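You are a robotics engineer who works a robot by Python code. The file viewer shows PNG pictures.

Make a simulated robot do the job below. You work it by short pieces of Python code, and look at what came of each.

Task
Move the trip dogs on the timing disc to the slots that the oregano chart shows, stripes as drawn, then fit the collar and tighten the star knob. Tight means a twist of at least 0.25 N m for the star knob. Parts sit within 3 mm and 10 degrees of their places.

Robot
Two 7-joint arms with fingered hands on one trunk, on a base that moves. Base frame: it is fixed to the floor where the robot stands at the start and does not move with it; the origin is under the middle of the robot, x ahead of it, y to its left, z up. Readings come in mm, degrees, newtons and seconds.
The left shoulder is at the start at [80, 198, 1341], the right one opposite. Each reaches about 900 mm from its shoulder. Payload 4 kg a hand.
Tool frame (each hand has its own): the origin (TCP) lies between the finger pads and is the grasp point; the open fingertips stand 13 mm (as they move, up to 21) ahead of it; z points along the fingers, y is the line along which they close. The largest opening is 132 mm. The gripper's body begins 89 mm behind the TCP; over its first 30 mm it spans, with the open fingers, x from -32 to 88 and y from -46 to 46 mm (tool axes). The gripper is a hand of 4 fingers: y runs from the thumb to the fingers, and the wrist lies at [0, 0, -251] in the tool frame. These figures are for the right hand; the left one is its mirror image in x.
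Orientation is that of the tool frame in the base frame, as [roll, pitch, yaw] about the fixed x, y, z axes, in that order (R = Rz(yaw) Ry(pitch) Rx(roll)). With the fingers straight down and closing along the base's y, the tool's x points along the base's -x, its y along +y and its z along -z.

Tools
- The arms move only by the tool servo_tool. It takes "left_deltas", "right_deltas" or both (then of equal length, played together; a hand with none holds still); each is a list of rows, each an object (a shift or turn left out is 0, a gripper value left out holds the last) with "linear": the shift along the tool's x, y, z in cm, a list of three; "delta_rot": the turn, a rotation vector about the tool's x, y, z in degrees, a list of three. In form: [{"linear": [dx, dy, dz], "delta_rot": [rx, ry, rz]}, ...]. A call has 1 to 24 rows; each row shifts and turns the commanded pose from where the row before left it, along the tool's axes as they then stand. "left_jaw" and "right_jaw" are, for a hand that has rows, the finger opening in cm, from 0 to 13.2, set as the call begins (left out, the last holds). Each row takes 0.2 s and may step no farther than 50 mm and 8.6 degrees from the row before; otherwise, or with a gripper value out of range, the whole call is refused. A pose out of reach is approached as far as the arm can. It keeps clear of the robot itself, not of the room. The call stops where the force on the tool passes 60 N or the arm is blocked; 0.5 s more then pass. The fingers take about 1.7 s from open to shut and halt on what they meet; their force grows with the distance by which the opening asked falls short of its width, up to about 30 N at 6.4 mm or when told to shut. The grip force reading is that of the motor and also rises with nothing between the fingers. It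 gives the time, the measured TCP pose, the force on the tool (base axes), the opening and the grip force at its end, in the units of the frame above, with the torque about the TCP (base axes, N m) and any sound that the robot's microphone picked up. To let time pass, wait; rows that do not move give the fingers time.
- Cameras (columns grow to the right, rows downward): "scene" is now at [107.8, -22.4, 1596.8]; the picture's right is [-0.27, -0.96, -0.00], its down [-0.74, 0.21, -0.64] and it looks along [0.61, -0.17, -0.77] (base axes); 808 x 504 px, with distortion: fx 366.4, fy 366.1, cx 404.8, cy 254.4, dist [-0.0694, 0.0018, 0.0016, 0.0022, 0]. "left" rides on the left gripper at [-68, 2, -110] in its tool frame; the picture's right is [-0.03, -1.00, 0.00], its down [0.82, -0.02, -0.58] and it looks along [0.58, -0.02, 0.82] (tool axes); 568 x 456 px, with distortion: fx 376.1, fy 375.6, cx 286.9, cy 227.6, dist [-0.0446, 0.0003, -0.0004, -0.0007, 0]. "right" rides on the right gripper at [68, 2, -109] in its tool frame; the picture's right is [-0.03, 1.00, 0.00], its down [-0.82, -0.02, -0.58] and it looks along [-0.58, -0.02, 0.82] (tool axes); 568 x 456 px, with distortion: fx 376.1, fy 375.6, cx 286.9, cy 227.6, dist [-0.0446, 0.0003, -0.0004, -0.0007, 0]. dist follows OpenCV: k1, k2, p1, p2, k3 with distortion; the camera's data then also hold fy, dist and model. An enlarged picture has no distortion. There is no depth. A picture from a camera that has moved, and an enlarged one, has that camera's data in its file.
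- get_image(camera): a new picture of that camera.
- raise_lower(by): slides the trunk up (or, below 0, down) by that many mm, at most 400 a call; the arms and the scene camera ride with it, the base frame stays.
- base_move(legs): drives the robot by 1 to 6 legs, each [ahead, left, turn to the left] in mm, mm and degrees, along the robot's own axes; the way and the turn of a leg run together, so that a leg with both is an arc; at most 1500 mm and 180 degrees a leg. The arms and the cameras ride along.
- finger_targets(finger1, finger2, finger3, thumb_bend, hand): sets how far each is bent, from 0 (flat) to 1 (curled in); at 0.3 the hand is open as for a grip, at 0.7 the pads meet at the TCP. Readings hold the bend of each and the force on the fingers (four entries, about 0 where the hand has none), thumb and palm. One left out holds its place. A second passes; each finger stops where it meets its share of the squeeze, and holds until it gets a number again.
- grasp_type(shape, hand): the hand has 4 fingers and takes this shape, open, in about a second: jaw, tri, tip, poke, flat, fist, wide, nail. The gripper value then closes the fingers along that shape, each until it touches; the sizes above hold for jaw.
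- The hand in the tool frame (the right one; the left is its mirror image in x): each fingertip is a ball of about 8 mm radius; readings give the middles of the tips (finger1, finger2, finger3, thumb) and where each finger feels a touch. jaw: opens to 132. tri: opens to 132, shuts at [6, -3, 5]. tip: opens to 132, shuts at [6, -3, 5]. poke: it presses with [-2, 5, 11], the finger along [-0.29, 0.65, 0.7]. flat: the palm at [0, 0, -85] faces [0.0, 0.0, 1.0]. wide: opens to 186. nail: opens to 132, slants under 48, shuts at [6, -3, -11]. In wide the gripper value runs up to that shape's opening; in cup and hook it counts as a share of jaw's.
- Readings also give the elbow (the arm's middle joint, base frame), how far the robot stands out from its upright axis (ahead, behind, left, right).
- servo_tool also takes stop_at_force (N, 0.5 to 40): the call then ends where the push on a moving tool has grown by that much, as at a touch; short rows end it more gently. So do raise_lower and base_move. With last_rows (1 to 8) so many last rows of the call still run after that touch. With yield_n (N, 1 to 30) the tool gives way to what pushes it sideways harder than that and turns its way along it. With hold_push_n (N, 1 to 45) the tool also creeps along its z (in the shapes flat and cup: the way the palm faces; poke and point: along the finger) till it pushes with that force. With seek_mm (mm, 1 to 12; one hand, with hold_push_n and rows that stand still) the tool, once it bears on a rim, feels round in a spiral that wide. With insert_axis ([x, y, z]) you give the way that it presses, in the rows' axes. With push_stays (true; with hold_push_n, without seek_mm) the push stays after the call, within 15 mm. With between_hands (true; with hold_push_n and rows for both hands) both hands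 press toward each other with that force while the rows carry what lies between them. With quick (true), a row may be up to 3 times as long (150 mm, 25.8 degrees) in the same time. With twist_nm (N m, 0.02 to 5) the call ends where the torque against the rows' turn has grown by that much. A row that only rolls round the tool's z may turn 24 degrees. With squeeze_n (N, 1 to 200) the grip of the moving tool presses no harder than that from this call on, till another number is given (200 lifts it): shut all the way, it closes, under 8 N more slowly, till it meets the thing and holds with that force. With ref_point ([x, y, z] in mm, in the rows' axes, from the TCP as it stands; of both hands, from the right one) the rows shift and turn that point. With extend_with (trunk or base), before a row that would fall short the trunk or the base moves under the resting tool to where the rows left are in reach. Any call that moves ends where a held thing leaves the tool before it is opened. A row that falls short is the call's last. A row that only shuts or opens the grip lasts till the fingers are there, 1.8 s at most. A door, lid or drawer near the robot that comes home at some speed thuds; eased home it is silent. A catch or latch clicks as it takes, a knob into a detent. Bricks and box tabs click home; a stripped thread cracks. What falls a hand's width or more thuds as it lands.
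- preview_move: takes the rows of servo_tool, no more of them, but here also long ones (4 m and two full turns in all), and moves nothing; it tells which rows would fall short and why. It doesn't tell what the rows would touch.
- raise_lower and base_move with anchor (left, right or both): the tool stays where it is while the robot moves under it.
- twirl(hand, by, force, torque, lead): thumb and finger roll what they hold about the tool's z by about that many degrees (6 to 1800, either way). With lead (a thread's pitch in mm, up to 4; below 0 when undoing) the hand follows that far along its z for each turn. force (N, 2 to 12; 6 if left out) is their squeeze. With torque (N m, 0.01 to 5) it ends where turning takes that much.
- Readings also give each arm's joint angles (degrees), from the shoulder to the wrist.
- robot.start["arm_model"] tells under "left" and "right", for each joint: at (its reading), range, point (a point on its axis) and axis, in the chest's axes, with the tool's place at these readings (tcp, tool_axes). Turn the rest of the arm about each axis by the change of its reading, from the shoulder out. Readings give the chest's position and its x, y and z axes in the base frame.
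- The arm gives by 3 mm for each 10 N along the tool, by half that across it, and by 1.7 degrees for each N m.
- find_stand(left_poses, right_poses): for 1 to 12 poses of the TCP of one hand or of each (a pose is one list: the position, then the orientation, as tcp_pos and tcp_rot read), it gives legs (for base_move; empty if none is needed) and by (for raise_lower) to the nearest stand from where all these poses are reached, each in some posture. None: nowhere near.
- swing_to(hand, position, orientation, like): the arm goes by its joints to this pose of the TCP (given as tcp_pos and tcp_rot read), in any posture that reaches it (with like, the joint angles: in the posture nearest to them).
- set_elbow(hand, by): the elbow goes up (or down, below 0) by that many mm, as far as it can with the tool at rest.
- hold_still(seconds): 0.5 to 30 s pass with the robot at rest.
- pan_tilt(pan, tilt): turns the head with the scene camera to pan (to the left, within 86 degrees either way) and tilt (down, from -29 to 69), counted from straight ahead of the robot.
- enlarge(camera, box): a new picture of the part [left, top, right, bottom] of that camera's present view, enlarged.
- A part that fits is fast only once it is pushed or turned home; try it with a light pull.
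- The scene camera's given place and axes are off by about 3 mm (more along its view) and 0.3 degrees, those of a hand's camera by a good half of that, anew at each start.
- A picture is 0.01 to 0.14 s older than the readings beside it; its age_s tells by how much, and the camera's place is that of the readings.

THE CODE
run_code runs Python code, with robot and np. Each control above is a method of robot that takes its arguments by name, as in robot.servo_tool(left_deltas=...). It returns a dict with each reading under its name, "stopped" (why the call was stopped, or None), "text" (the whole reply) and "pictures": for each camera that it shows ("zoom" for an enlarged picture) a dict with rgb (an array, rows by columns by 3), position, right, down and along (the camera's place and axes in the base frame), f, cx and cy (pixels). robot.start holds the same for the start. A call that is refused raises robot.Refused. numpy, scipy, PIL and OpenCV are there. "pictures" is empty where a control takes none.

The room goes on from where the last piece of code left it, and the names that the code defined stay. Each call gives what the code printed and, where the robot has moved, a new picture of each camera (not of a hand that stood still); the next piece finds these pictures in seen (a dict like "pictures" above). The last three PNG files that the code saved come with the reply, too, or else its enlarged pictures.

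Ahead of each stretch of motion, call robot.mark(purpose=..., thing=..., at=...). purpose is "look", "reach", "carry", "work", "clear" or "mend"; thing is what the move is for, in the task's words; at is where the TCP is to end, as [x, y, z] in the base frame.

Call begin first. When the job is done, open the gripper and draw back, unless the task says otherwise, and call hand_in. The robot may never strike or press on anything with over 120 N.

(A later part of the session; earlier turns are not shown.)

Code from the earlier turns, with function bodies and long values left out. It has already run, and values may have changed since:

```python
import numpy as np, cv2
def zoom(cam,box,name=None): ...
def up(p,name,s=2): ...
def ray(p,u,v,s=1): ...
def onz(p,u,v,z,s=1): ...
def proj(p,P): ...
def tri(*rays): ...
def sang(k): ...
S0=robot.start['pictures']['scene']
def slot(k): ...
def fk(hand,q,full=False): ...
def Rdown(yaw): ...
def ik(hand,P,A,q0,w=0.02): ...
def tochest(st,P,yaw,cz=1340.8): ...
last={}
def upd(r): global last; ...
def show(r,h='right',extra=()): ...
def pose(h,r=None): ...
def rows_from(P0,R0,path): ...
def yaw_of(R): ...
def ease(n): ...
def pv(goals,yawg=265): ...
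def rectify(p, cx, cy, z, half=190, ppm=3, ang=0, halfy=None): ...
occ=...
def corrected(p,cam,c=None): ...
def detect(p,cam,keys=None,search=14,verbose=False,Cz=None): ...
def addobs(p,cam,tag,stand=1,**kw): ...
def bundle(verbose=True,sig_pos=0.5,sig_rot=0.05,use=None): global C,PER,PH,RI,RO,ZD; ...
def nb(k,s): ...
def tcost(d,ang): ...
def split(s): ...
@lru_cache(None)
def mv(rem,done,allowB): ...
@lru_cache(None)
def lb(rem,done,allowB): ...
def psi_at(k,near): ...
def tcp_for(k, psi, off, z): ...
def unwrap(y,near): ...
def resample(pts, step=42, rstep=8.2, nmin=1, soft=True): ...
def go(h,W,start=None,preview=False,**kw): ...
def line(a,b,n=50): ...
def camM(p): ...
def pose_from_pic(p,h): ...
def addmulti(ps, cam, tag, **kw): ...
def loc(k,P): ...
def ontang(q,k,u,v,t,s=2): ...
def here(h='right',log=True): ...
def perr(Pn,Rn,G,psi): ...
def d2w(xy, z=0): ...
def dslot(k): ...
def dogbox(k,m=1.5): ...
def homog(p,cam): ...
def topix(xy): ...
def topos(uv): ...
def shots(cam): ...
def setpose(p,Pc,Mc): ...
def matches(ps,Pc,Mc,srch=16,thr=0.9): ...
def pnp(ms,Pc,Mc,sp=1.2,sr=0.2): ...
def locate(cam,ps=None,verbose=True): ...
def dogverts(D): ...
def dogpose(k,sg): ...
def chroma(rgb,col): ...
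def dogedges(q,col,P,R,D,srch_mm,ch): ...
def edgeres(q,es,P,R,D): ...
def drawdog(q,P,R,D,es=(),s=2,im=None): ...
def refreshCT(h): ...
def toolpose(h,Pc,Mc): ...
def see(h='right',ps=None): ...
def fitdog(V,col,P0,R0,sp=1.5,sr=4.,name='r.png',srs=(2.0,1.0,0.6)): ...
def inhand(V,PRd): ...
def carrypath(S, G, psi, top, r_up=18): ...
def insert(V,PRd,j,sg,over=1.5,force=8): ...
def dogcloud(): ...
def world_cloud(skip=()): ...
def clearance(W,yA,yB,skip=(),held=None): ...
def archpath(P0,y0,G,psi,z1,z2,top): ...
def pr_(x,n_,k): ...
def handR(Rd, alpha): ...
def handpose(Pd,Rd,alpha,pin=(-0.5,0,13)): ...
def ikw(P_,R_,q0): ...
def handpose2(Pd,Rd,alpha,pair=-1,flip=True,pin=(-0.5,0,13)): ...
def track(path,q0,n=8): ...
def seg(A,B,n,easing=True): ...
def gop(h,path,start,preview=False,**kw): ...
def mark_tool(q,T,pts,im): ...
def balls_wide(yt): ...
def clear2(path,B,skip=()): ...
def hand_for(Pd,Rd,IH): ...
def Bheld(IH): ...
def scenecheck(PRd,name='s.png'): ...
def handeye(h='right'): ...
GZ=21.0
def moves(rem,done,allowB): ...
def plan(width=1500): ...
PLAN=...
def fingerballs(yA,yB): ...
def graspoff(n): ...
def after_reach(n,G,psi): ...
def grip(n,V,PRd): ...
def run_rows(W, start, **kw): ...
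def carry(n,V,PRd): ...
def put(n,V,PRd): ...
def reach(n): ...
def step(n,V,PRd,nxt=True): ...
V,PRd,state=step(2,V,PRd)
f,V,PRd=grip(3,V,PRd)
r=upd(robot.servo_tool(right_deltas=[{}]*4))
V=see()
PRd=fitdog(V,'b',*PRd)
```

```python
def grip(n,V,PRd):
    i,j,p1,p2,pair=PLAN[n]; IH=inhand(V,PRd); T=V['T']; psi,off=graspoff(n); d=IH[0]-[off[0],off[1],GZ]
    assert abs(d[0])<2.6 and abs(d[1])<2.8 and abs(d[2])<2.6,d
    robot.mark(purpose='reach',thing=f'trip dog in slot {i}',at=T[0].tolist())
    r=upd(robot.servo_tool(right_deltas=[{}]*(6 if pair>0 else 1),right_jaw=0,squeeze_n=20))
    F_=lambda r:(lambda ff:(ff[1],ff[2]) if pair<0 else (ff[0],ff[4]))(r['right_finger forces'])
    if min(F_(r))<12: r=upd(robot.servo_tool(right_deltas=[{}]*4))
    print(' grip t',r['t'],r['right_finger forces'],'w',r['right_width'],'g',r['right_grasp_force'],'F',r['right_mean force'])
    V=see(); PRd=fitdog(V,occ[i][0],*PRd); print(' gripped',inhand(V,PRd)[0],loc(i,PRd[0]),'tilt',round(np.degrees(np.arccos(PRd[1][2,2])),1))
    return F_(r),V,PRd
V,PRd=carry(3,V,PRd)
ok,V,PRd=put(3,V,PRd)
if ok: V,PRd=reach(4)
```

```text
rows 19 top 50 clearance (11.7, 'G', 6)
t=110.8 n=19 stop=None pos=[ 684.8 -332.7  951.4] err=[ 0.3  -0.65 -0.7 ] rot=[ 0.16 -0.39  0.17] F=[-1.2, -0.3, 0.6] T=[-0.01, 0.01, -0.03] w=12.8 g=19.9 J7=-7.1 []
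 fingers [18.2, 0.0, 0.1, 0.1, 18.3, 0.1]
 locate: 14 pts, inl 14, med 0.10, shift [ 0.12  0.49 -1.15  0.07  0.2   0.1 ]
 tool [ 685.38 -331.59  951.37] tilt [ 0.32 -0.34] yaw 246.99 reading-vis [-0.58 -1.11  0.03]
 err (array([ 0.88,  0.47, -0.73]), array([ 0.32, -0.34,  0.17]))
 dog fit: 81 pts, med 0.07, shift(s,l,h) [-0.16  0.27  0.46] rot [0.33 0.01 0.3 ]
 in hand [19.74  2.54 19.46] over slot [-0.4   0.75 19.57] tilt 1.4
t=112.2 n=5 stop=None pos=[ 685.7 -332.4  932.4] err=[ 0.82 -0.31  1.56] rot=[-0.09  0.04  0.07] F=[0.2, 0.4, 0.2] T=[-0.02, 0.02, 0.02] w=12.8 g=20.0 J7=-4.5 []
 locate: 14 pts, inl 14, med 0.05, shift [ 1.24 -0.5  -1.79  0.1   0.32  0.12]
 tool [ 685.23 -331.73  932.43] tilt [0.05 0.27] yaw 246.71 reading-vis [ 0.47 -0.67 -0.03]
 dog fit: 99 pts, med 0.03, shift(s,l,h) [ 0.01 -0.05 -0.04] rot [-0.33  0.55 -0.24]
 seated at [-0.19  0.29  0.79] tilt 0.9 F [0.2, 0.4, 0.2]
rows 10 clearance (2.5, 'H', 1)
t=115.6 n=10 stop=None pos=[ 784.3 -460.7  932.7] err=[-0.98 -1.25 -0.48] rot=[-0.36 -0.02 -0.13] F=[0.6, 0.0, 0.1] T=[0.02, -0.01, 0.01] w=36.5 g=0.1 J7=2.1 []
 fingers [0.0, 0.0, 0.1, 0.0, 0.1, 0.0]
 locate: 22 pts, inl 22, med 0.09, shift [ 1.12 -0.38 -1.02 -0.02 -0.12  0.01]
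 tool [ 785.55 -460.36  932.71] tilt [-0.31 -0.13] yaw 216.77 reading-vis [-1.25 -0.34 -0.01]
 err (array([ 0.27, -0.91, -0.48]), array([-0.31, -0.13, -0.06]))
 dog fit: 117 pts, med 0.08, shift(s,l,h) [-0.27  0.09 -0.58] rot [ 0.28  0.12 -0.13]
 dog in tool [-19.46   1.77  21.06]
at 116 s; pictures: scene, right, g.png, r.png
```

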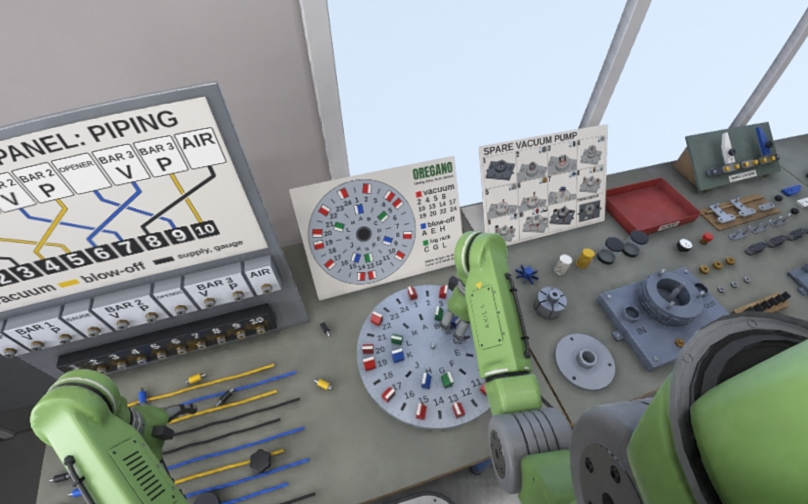

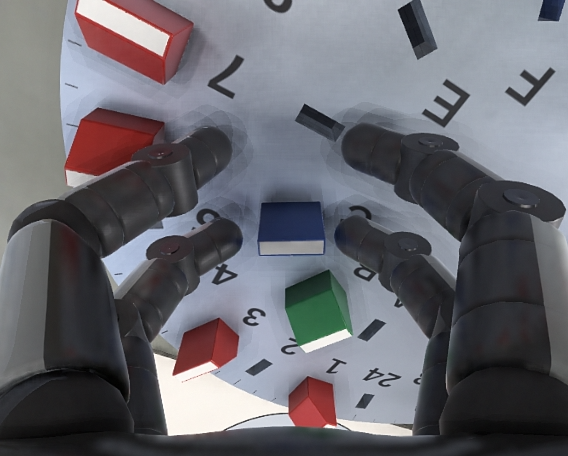

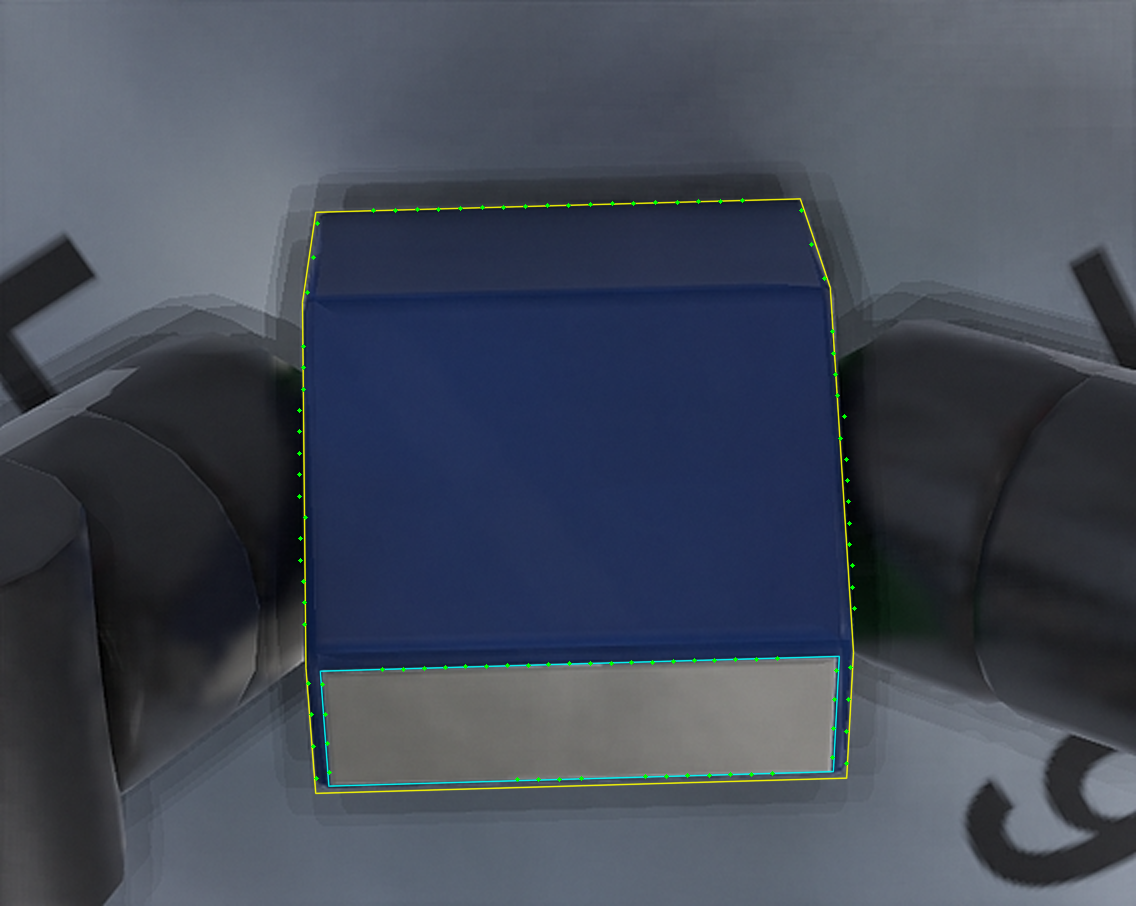

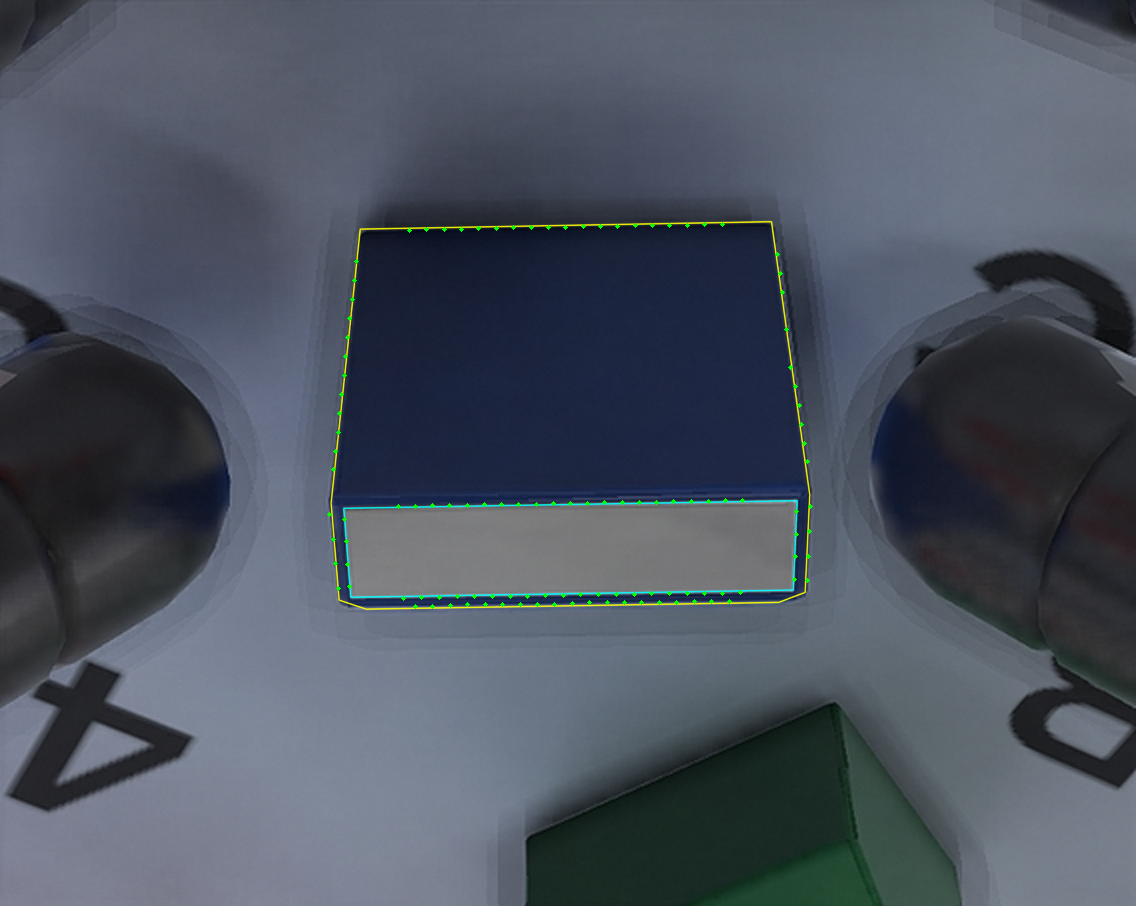

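```python
sc=corrected(seen['scene'],'scene'); ZT=864
f1=onz(sc,319,299,ZT); f2=onz(sc,466,261,ZT); e=(f2-f1)/np.linalg.norm(f2-f1); nrm=np.array([-e[1],e[0],0])
s0=corrected(S0,'scene'); tl=tri(ray(sc,290,188),ray(s0,341,86)); print(f1,f2,tl,'lean',(tl[0]-f1)@nrm,tl[0][2]-ZT)
gap={k:round(float((f1-np.r_[slot(k)[0],ZT])@nrm),1) for k in (24,1,2,3)}; print(gap)
if min(gap.values())>60:
    V,PRd,state=step(4,V,PRd); print(state)
```

```text
[ 960.72 -128.21  864.  ] [1011.25 -543.98  864.  ] (array([1092.84, -117.99, 1128.29]), [5.52, 5.52]) lean 132.3871392320474 264.2863643468602
{24: 98.7, 1: 93.8, 2: 98.8, 3: 113.4}
 grip t 120.8 [0.0, 16.6, 16.6, 0.0, 0.0, 0.1] w 5.2 g 20.4 F [-0.05, -0.08, -0.03]
 locate: 21 pts, inl 21, med 0.08, shift [ 1.11 -0.36 -1.   -0.05 -0.13  0.02]
 tool [ 785.54 -460.25  932.63] tilt [-0.32 -0.15] yaw 216.8 reading-vis [-1.34 -0.35 -0.03]
 dog fit: 95 pts, med 0.05, shift(s,l,h) [-0.38  0.6   0.8 ] rot [-1.09  0.04  0.18]
 gripped [-19.79   1.32  20.18] [ 0.5  -0.69  0.23] tilt 0.8
rows 10 top 25 clearance (17.9, 6, 0)
t=123.4 n=10 stop=None pos=[ 698.7 -451.   952.8] err=[-0.66 -0.33  0.44] rot=[-0.09  0.04  0.07] F=[-0.7, -0.6, 0.7] T=[0.0, -0.01, -0.02] w=5.2 g=20.6 J7=51.9 []
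 fingers [0.0, 16.7, 16.7, 0.0, 0.0, 0.0]
 locate: 23 pts, inl 22, med 0.11, shift [ 0.32 -1.18 -0.97  0.07  0.07  0.02]
 tool [ 697.3  -450.95  952.55] tilt [-0.12  0.04] yaw 156.89 reading-vis [ 1.4  -0.05  0.25]
 err (array([-2.06, -0.27,  0.19]), array([-0.12,  0.04,  0.06]))
 dog fit: 108 pts, med 0.03, shift(s,l,h) [ 0.04 -0.06  0.1 ] rot [-0.14 -0.2   0.08]
 in hand [-19.7    1.41  20.08] over slot [ 1.    1.88 20.29] tilt 1.2
t=124.8 n=5 stop=None pos=[ 701.1 -450.8  931.7] err=[1.72 0.03 0.24] rot=[-0.    0.   -0.18] F=[-0.5, 0.0, 1.0] T=[0.0, 0.02, -0.05] w=5.2 g=20.3 J7=56.4 []
 locate: 17 pts, inl 17, med 0.09, shift [-0.55 -0.09 -1.19  0.11 -0.02  0.07]
 tool [ 700.21 -450.67  931.49] tilt [-0.07  0.14] yaw 156.4 reading-vis [ 0.89 -0.13  0.21]
 dog fit: 117 pts, med 0.04, shift(s,l,h) [ 0.15 -0.03  0.33] rot [ 0.5   0.06 -0.22]
 seated at [-0.15 -0.53 -0.47] tilt 0.7 F [-0.5, 0.0, 1.0]
rows 12 clearance (3.4, 1, 9)
t=128.3 n=12 stop=None pos=[ 896.6 -380.2  932.9] err=[ 0.49  1.26 -0.28] rot=[-0.19 -0.12 -0.03] F=[0.6, -0.6, 0.2] T=[0.02, 0.01, 0.02] w=36.1 g=0.1 J7=132.4 []
 fingers [0.0, 0.1, 0.0, 0.1, 0.0, 0.0]
 locate: 7 pts, inl 7, med 0.14, shift [-0.05 -0.32 -0.31  0.03  0.06 -0.07]
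 tool [ 895.54 -380.02  933.35] tilt [-0.23  0.14] yaw 96.8 reading-vis [ 1.06 -0.18 -0.45]
 err (array([-0.58,  1.44,  0.17]), array([-0.23,  0.14, -0.03]))
 dog fit: 118 pts, med 0.03, shift(s,l,h) [-0.16 -0.08 -0.07] rot [ 0.38  0.1  -0.17]
 dog in tool [15.6   1.35 21.18]
ready
at 128 s; pictures: scene, right, g.png, r.png
```

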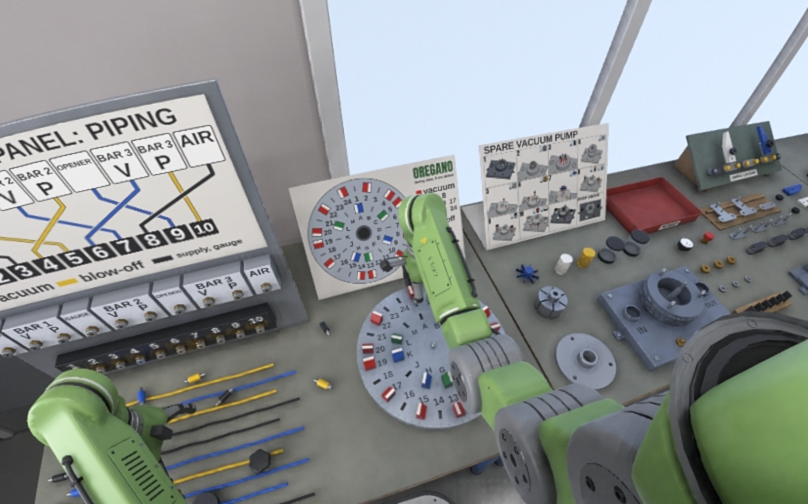

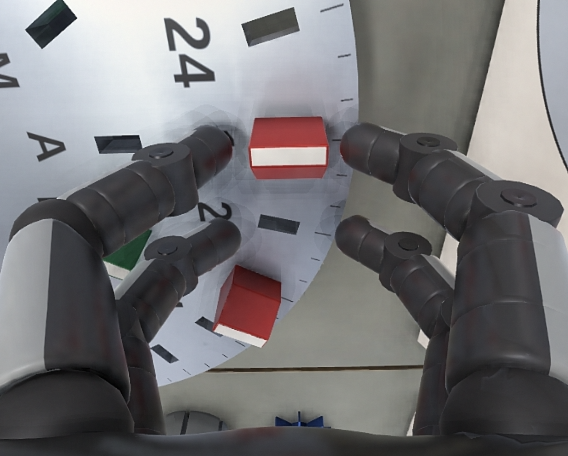

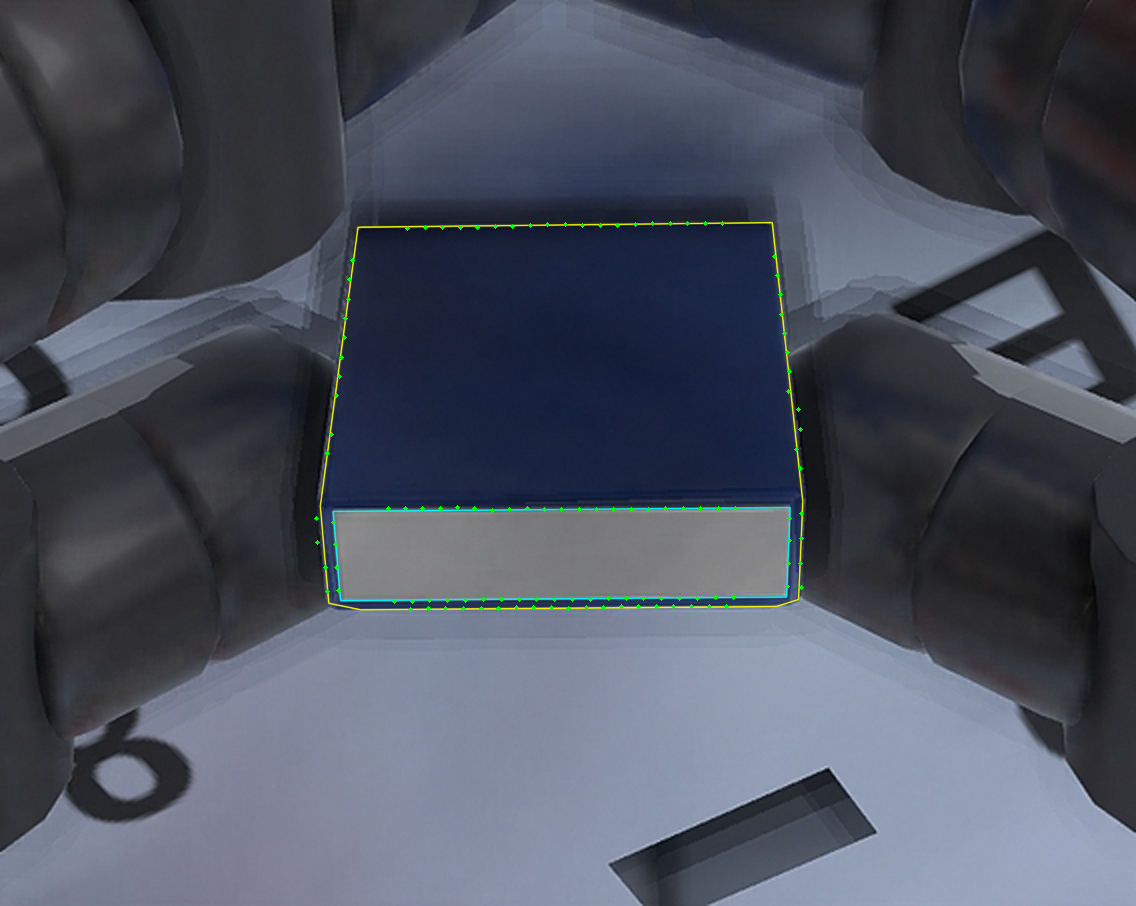

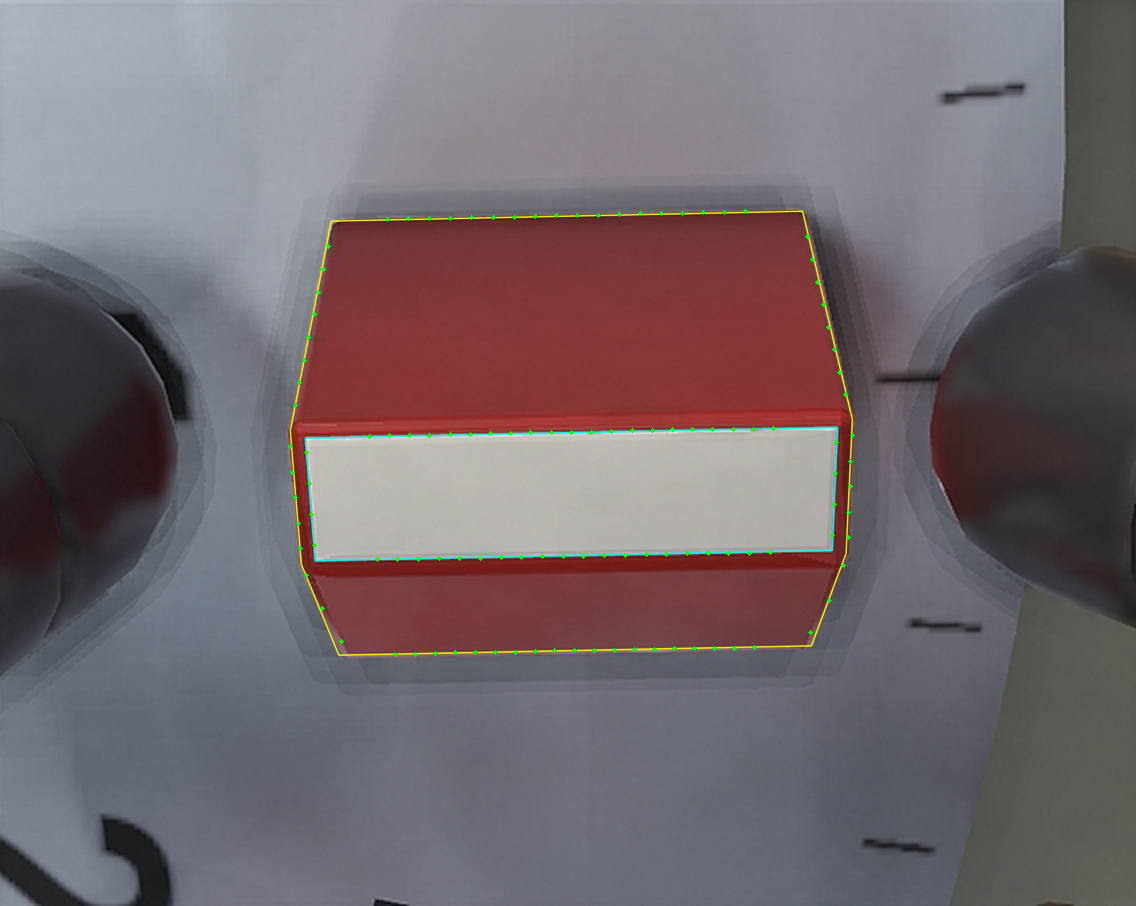

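```python
V,PRd,state=step(5,V,PRd); print(state)
```

```text
grip t 130.6 [15.8, 0.0, 0.1, 0.0, 15.7, 0.1] w 12.9 g 20.0 F [0.0, -0.05, -0.02]
 locate: 7 pts, inl 7, med 0.09, shift [ 1.   -0.1  -0.28 -0.06 -0.07  0.07]
 tool [ 895.81 -380.14  932.97] tilt [-0.21 -0.07] yaw 96.89 reading-vis [-0.01 -0.36 -1.07]
 dog fit: 115 pts, med 0.03, shift(s,l,h) [0.11 0.81 1.05] rot [-1.38 -1.16  0.13]
 gripped [16.11  0.55 19.74] [-0.5  -0.19  0.99] tilt 1.5
rows 6 top 25 clearance (20.9, 3, 0)
t=132.3 n=6 stop=None pos=[ 891.5 -343.4  951.2] err=[ 0.46 -0.77 -0.72] rot=[0.15 0.17 0.07] F=[-0.6, -0.3, 1.0] T=[0.01, 0.02, -0.01] w=12.8 g=19.9 J7=117.0 []
 fingers [17.9, 0.1, 0.1, 0.0, 17.9, 0.0]
 locate: 14 pts, inl 14, med 0.06, shift [ 0.11 -0.43 -0.8   0.16 -0.05 -0.08]
 tool [ 891.44 -342.24  952.73] tilt [0.22 0.04] yaw 111.9 reading-vis [ 0.06 -1.16 -1.53]
 err (array([0.4 , 0.39, 0.81]), array([0.22, 0.04, 0.08]))
 dog fit: 118 pts, med 0.02, shift(s,l,h) [ 0.2  -0.41  0.54] rot [-0.1   0.09  0.16]
 in hand [16.28  0.98 19.19] over slot [ 0.93 -0.46 21.42] tilt 1.8
t=133.7 n=5 stop=None pos=[ 889.9 -344.2  930.7] err=[-0.75 -1.14  0.13] rot=[-0.    0.    0.03] F=[1.6, 0.2, 3.0] T=[0.0, 0.03, 0.01] w=12.8 g=20.0 J7=120.7 []
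 locate: 13 pts, inl 13, med 0.04, shift [ 0.21 -0.55 -0.7   0.19 -0.2  -0.02]
 tool [ 890.29 -342.67  932.23] tilt [-0.08 -0.1 ] yaw 111.79 reading-vis [-0.39 -1.53 -1.53]
 dog fit: 118 pts, med 0.03, shift(s,l,h) [-0.13 -0.01 -0.08] rot [ 0.82  1.15 -0.2 ]
 seated at [-0.43  0.02  0.74] tilt 0.3 F [1.6, 0.2, 3.0]
rows 11 clearance (4.1, 24, 0)
t=137.1 n=11 stop=None pos=[ 876.9 -457.9  931.5] err=[ 0.87 -2.12 -1.68] rot=[-0.18  0.08  0.27] F=[0.0, 0.4, 0.4] T=[0.01, 0.0, 0.02] w=36.3 g=0.0 J7=148.9 []
 fingers [0.0, 0.1, 0.0, 0.1, 0.0, 0.0]
 locate: 6 pts, inl 6, med 0.07, shift [ 0.08 -0.06 -1.6  -0.13 -0.02  0.05]
 tool [ 876.2  -456.38  932.81] tilt [-0.26  0.06] yaw 67.05 reading-vis [ 0.7  -1.52 -1.31]
 err (array([ 0.17, -0.6 , -0.37]), array([-0.26,  0.06,  0.22]))
 dog fit: 88 pts, med 0.02, shift(s,l,h) [-0.01  0.02  0.1 ] rot [-0.05 -0.53 -0.01]
 dog in tool [19.27  0.58 20.45]
ready
at 137 s; pictures: scene, right, g.png, r.png
```

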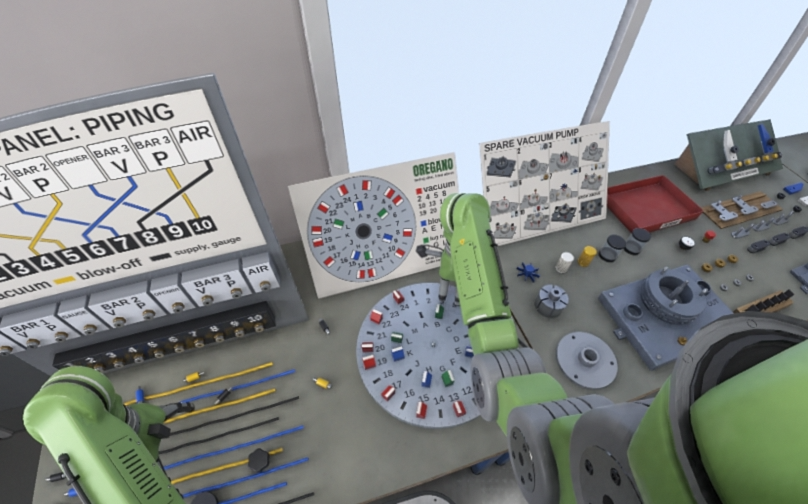

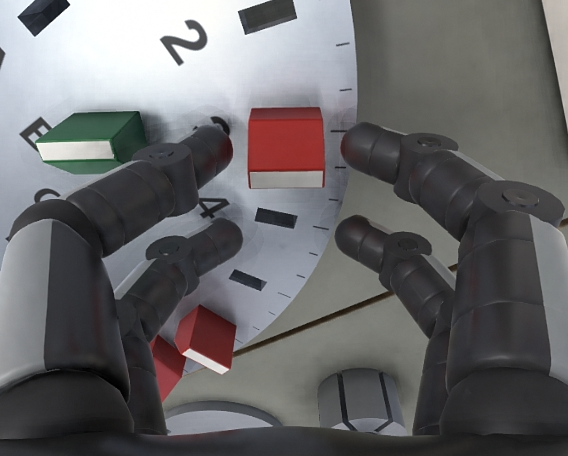

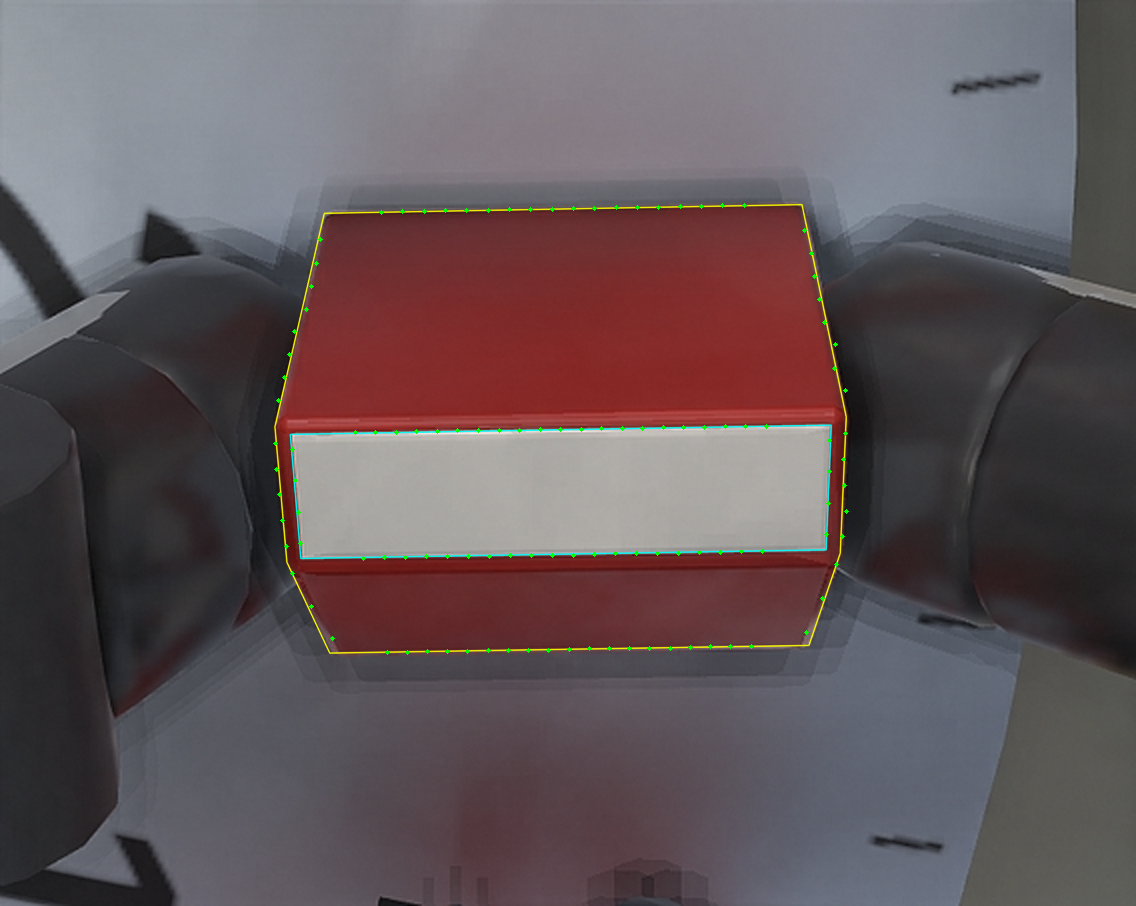

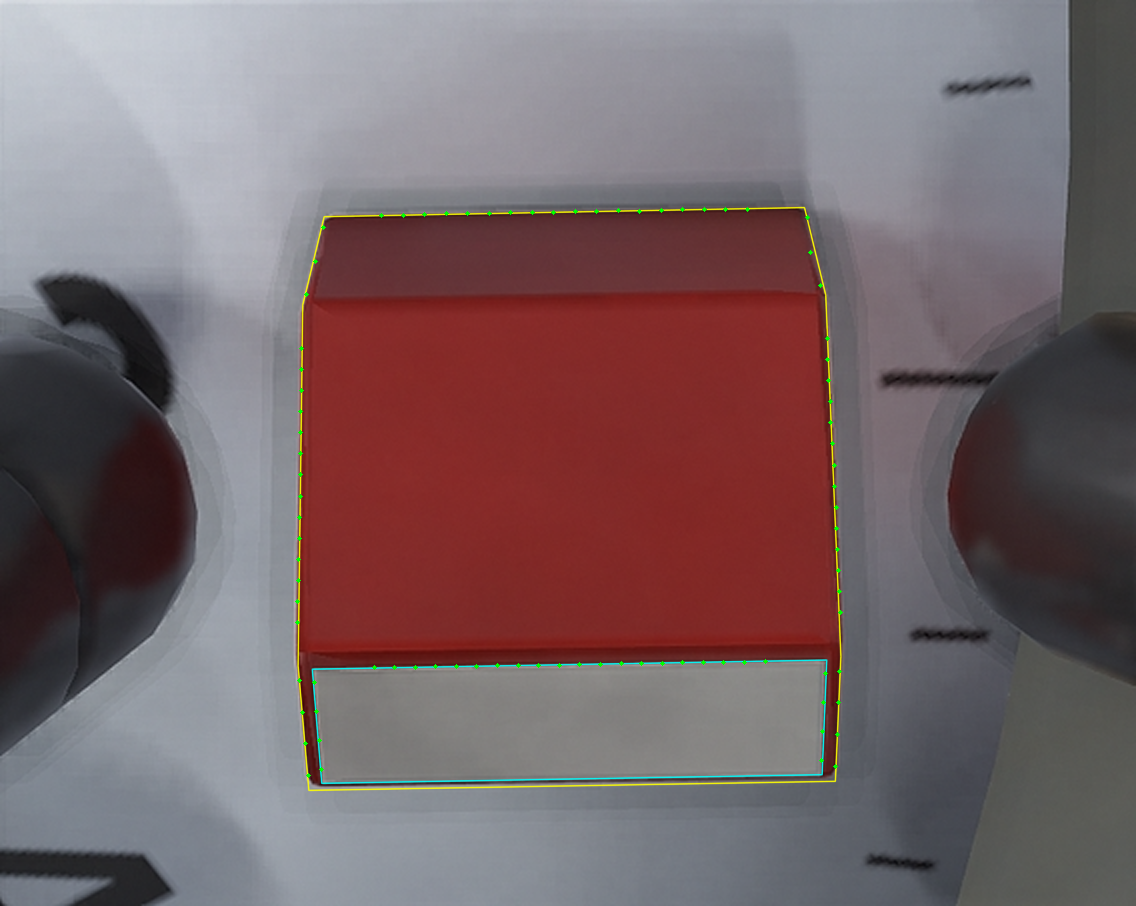

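```python
V,PRd,state=step(6,V,PRd); print(state)
```

```text
grip t 139.3 [18.7, 0.1, 0.1, 0.1, 18.7, 0.0] w 14.1 g 20.3 F [0.08, 0.11, 0.02]
 locate: 5 pts, inl 5, med 0.05, shift [-1.27 -0.43 -2.12 -0.02  0.    0.  ]
 tool [ 876.21 -456.58  932.63] tilt [-0.19  0.1 ] yaw 67.16 reading-vis [ 0.49 -1.52 -1.03]
 dog fit: 89 pts, med 0.03, shift(s,l,h) [ 0.01 -0.71  0.58] rot [0.46 0.08 0.11]
 gripped [19.44 -0.05 19.7 ] [-0.59  0.09  0.68] tilt 0.6
rows 6 top 25 clearance (13.7, 'B', 0)
t=140.8 n=6 stop=None pos=[ 892.  -422.6  951. ] err=[ 0.19 -1.08 -0.89] rot=[-0.38  0.16 -0.53] F=[0.0, 0.5, -0.2] T=[-0.03, 0.01, 0.04] w=14.0 g=19.8 J7=135.7 []
 fingers [18.7, 0.0, 0.0, 0.0, 18.7, 0.0]
 locate: 9 pts, inl 9, med 0.04, shift [ 0.05 -0.68 -0.34  0.02 -0.13  0.07]
 tool [ 891.71 -421.63  952.02] tilt [-0.38  0.04] yaw 81.38 reading-vis [ 0.29 -0.97 -1.02]
 err (array([-0.09, -0.11,  0.13]), array([-0.38,  0.04, -0.44]))
 dog fit: 97 pts, med 0.04, shift(s,l,h) [-0.21  0.1   0.44] rot [ 0.44 -0.11  0.17]
 in hand [19.63  0.14 19.26] over slot [ 0.27  0.06 20.45] tilt 1.1
t=142.1 n=5 stop=None pos=[ 891.8 -423.6  931.1] err=[ 0.25 -1.95  0.46] rot=[ 0.33  0.16 -0.09] F=[-0.7, -1.2, 2.0] T=[0.08, 0.03, 0.02] w=14.1 g=20.2 J7=139.2 []
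 locate: 8 pts, inl 8, med 0.08, shift [ 0.71 -0.57 -0.6   0.01 -0.09  0.03]
 tool [ 891.62 -421.83  932.09] tilt [ 0.09 -0.02] yaw 81.84 reading-vis [ 0.18 -1.77 -0.99]
 dog fit: 107 pts, med 0.03, shift(s,l,h) [ 0.03 -0.1   0.27] rot [-1.22 -0.5  -0.28]
 seated at [-0.32  0.26  0.95] tilt 0.8 F [-0.7, -1.2, 2.0]
rows 9 clearance (3.7, 2, 1)
t=145.2 n=9 stop=None pos=[ 819.9 -429.6  932.3] err=[ 1.37 -0.17 -0.88] rot=[ 0.28 -0.12  0.47] F=[0.0, -0.3, 0.4] T=[-0.01, 0.03, -0.02] w=37.6 g=0.0 J7=144.3 []
 fingers [0.0, 0.1, 0.1, 0.0, 0.1, 0.0]
 locate: 13 pts, inl 13, med 0.05, shift [-0.23  0.37 -0.31 -0.01 -0.04  0.16]
 tool [ 819.17 -428.94  931.87] tilt [0.12 0.04] yaw 67.26 reading-vis [ 0.73 -0.66  0.43]
 err (array([ 0.64,  0.48, -1.31]), array([0.12, 0.04, 0.43]))
 dog fit: 96 pts, med 0.03, shift(s,l,h) [-0.12 -0.02 -0.25] rot [ 0.08  0.14 -0.05]
 dog in tool [16.31  0.65 19.96]
ready
at 145 s; pictures: scene, right, g.png, r.png
```

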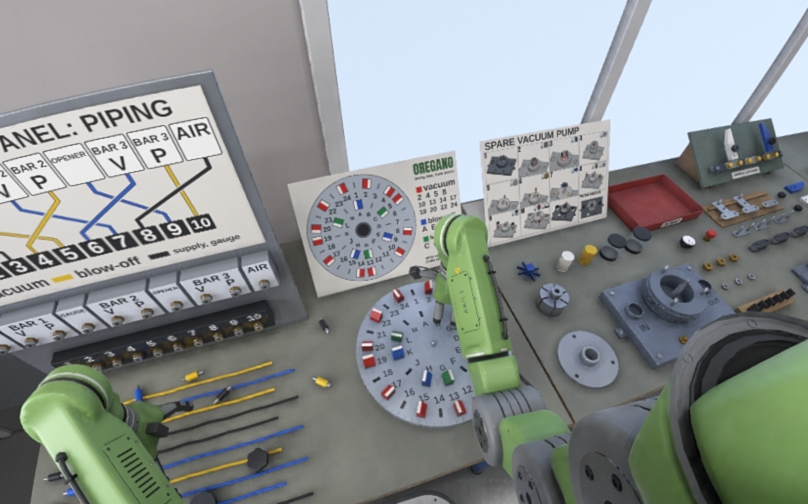

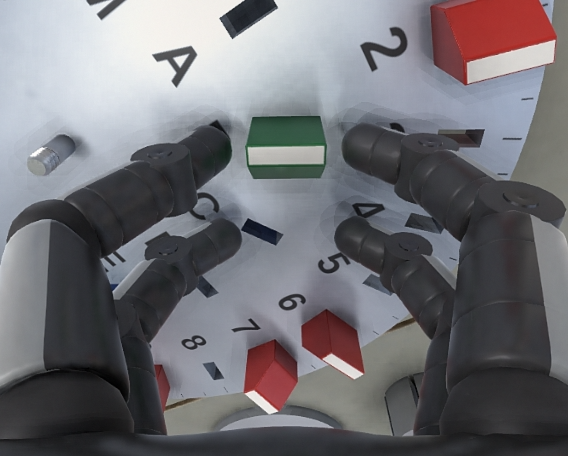

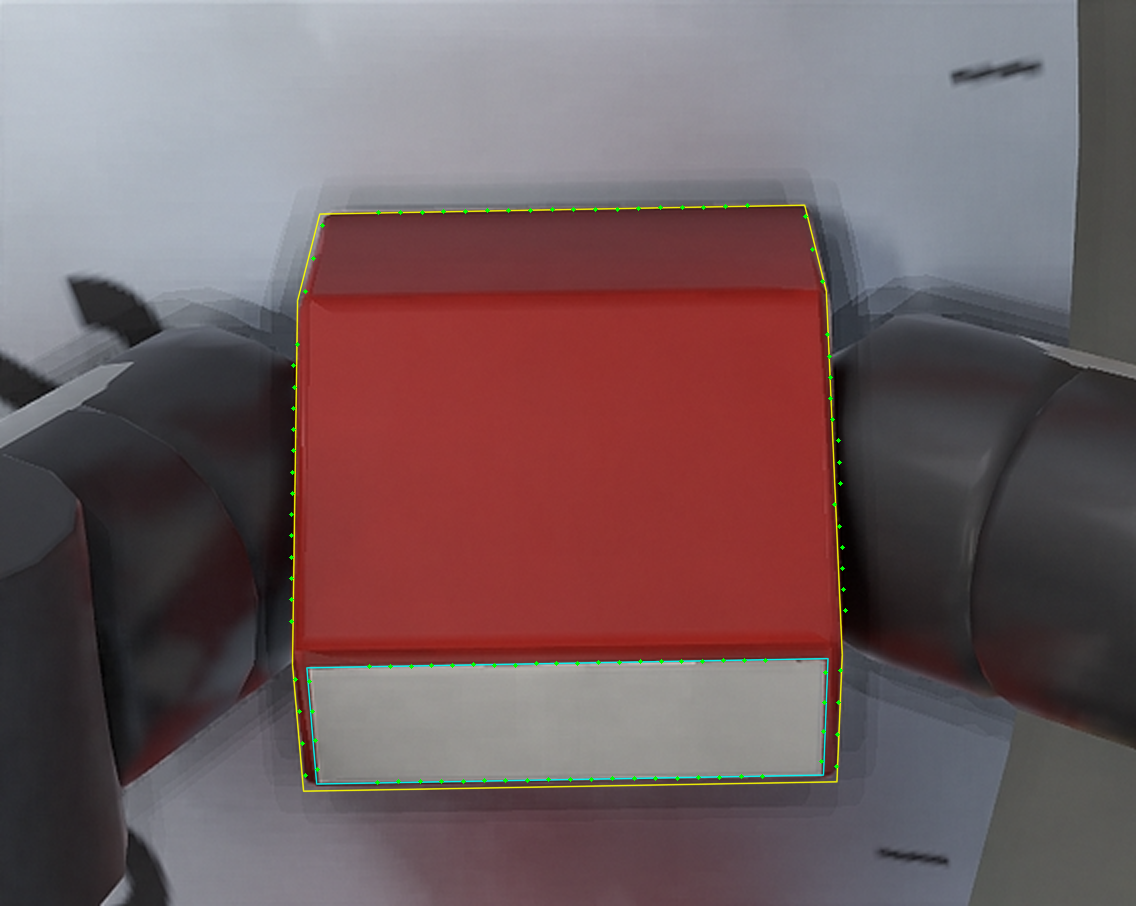

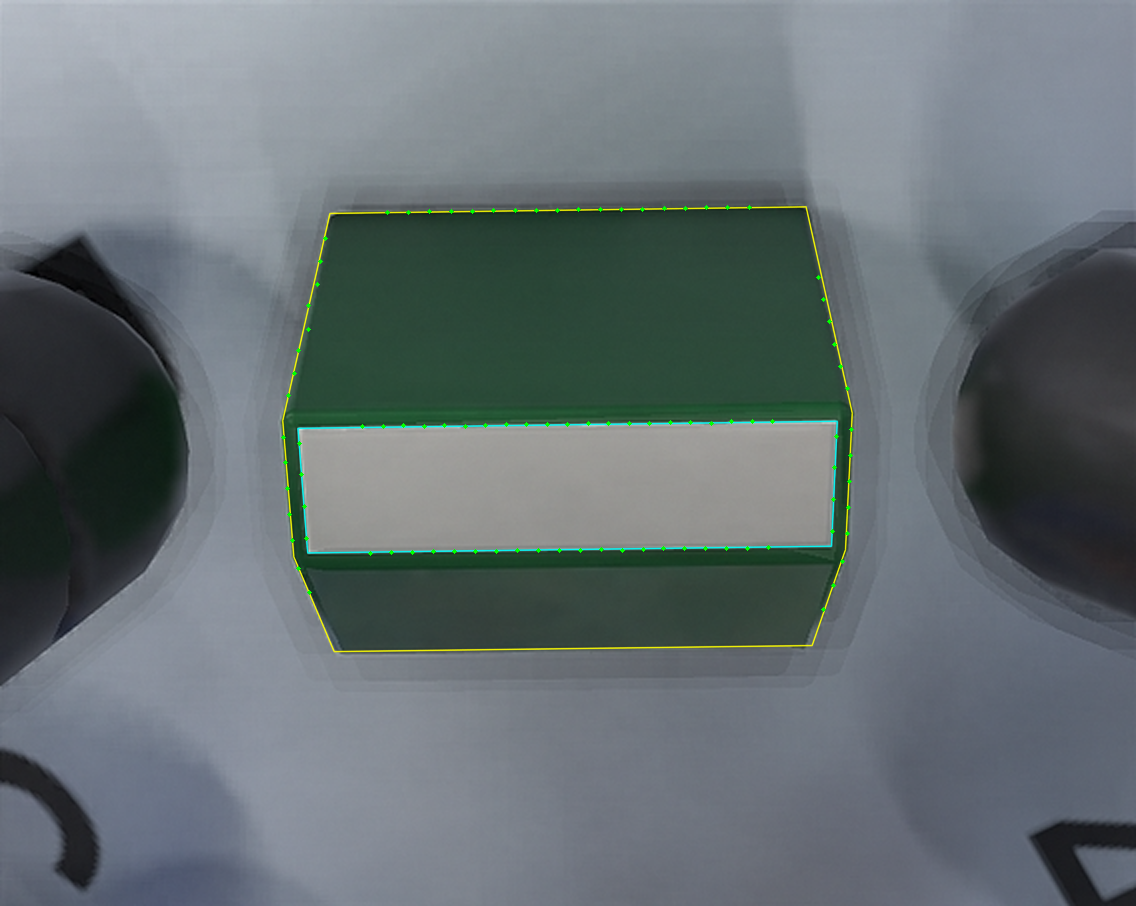

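```python
V,PRd,state=step(7,V,PRd); print(state)
```

```text
grip t 148.4 [17.7, 0.0, 0.1, 0.0, 17.7, 0.0] w 13.7 g 20.2 F [-0.1, 0.09, -0.11]
 locate: 12 pts, inl 12, med 0.04, shift [-0.35  0.32 -0.17  0.02 -0.05  0.16]
 tool [ 818.89 -428.84  932.26] tilt [ 0.16 -0.01] yaw 67.3 reading-vis [ 0.81 -0.66  0.34]
 dog fit: 73 pts, med 0.03, shift(s,l,h) [-0.08  0.36  0.85] rot [-0.55 -0.51  0.19]
 gripped [16.34  0.72 19.51] [-0.24  0.12  0.61] tilt 0.6
rows 21 top 25 clearance (22.0, 2, 0)
t=153.6 n=21 stop=None pos=[ 812.9 -439.7  951.1] err=[-0.4  -1.45 -0.59] rot=[ 0.34 -0.12 -0.43] F=[-0.1, 0.5, -0.2] T=[0.0, 0.03, 0.02] w=13.7 g=20.3 J7=-2.8 []
 fingers [17.6, 0.1, 0.0, 0.0, 17.6, 0.0]
 locate: 12 pts, inl 12, med 0.07, shift [ 0.08 -1.41 -0.88 -0.07 -0.    0.08]
 tool [ 813.21 -439.71  951.58] tilt [ 0.26 -0.19] yaw 216.47 reading-vis [-0.31  0.01 -0.48]
 err (array([-0.09, -1.47, -0.11]), array([ 0.26, -0.19, -0.36]))
 dog fit: 103 pts, med 0.03, shift(s,l,h) [ 0.28 -0.05  0.59] rot [-0.1   0.06  0.06]
 in hand [16.61  0.79 18.92] over slot [ 0.92  1.11 20.39] tilt 0.7
t=154.9 n=5 stop=None pos=[ 813.5 -436.4  931.3] err=[-0.04  1.7   1.  ] rot=[ 0.02  0.14 -0.01] F=[-0.9, 0.0, 2.0] T=[0.0, 0.02, 0.02] w=13.8 g=19.4 J7=0.2 []
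 locate: 16 pts, inl 15, med 0.07, shift [ 0.15  0.33 -0.06 -0.03 -0.08 -0.05]
 tool [ 813.7  -437.22  931.32] tilt [-0.1  -0.05] yaw 217.23 reading-vis [-0.2   0.82 -0.02]
 dog fit: 96 pts, med 0.02, shift(s,l,h) [ 0.1  -0.08  0.09] rot [ 0.32 -0.53 -0.1 ]
 seated at [-0.5  -0.45  0.32] tilt 0.7 F [-0.9, 0.0, 2.0]
rows 9 clearance (3.9, 'C', 1)
t=158.0 n=9 stop=None pos=[ 820.4 -509.7  932.4] err=[-1.95  0.83 -0.78] rot=[ 0.09  0.04 -0.23] F=[-0.2, -0.6, 0.2] T=[0.0, 0.01, -0.03] w=36.0 g=0.0 J7=6.2 []
 fingers [0.1, 0.0, 0.0, 0.0, 0.0, 0.0]
 locate: 11 pts, inl 11, med 0.08, shift [ 0.55 -1.03 -1.05 -0.1  -0.05  0.06]
 tool [ 821.79 -510.64  933.2 ] tilt [-0.06 -0.06] yaw 201.71 reading-vis [-1.39  0.94 -0.8 ]
 err (array([-0.56, -0.11,  0.02]), array([-0.06, -0.06, -0.12]))
 dog fit: 98 pts, med 0.04, shift(s,l,h) [ 0.   -0.07  0.08] rot [ 0.02 -0.34  0.16]
 dog in tool [18.17  0.72 20.93]
ready
at 158 s; pictures: scene, right, g.png, r.png
```

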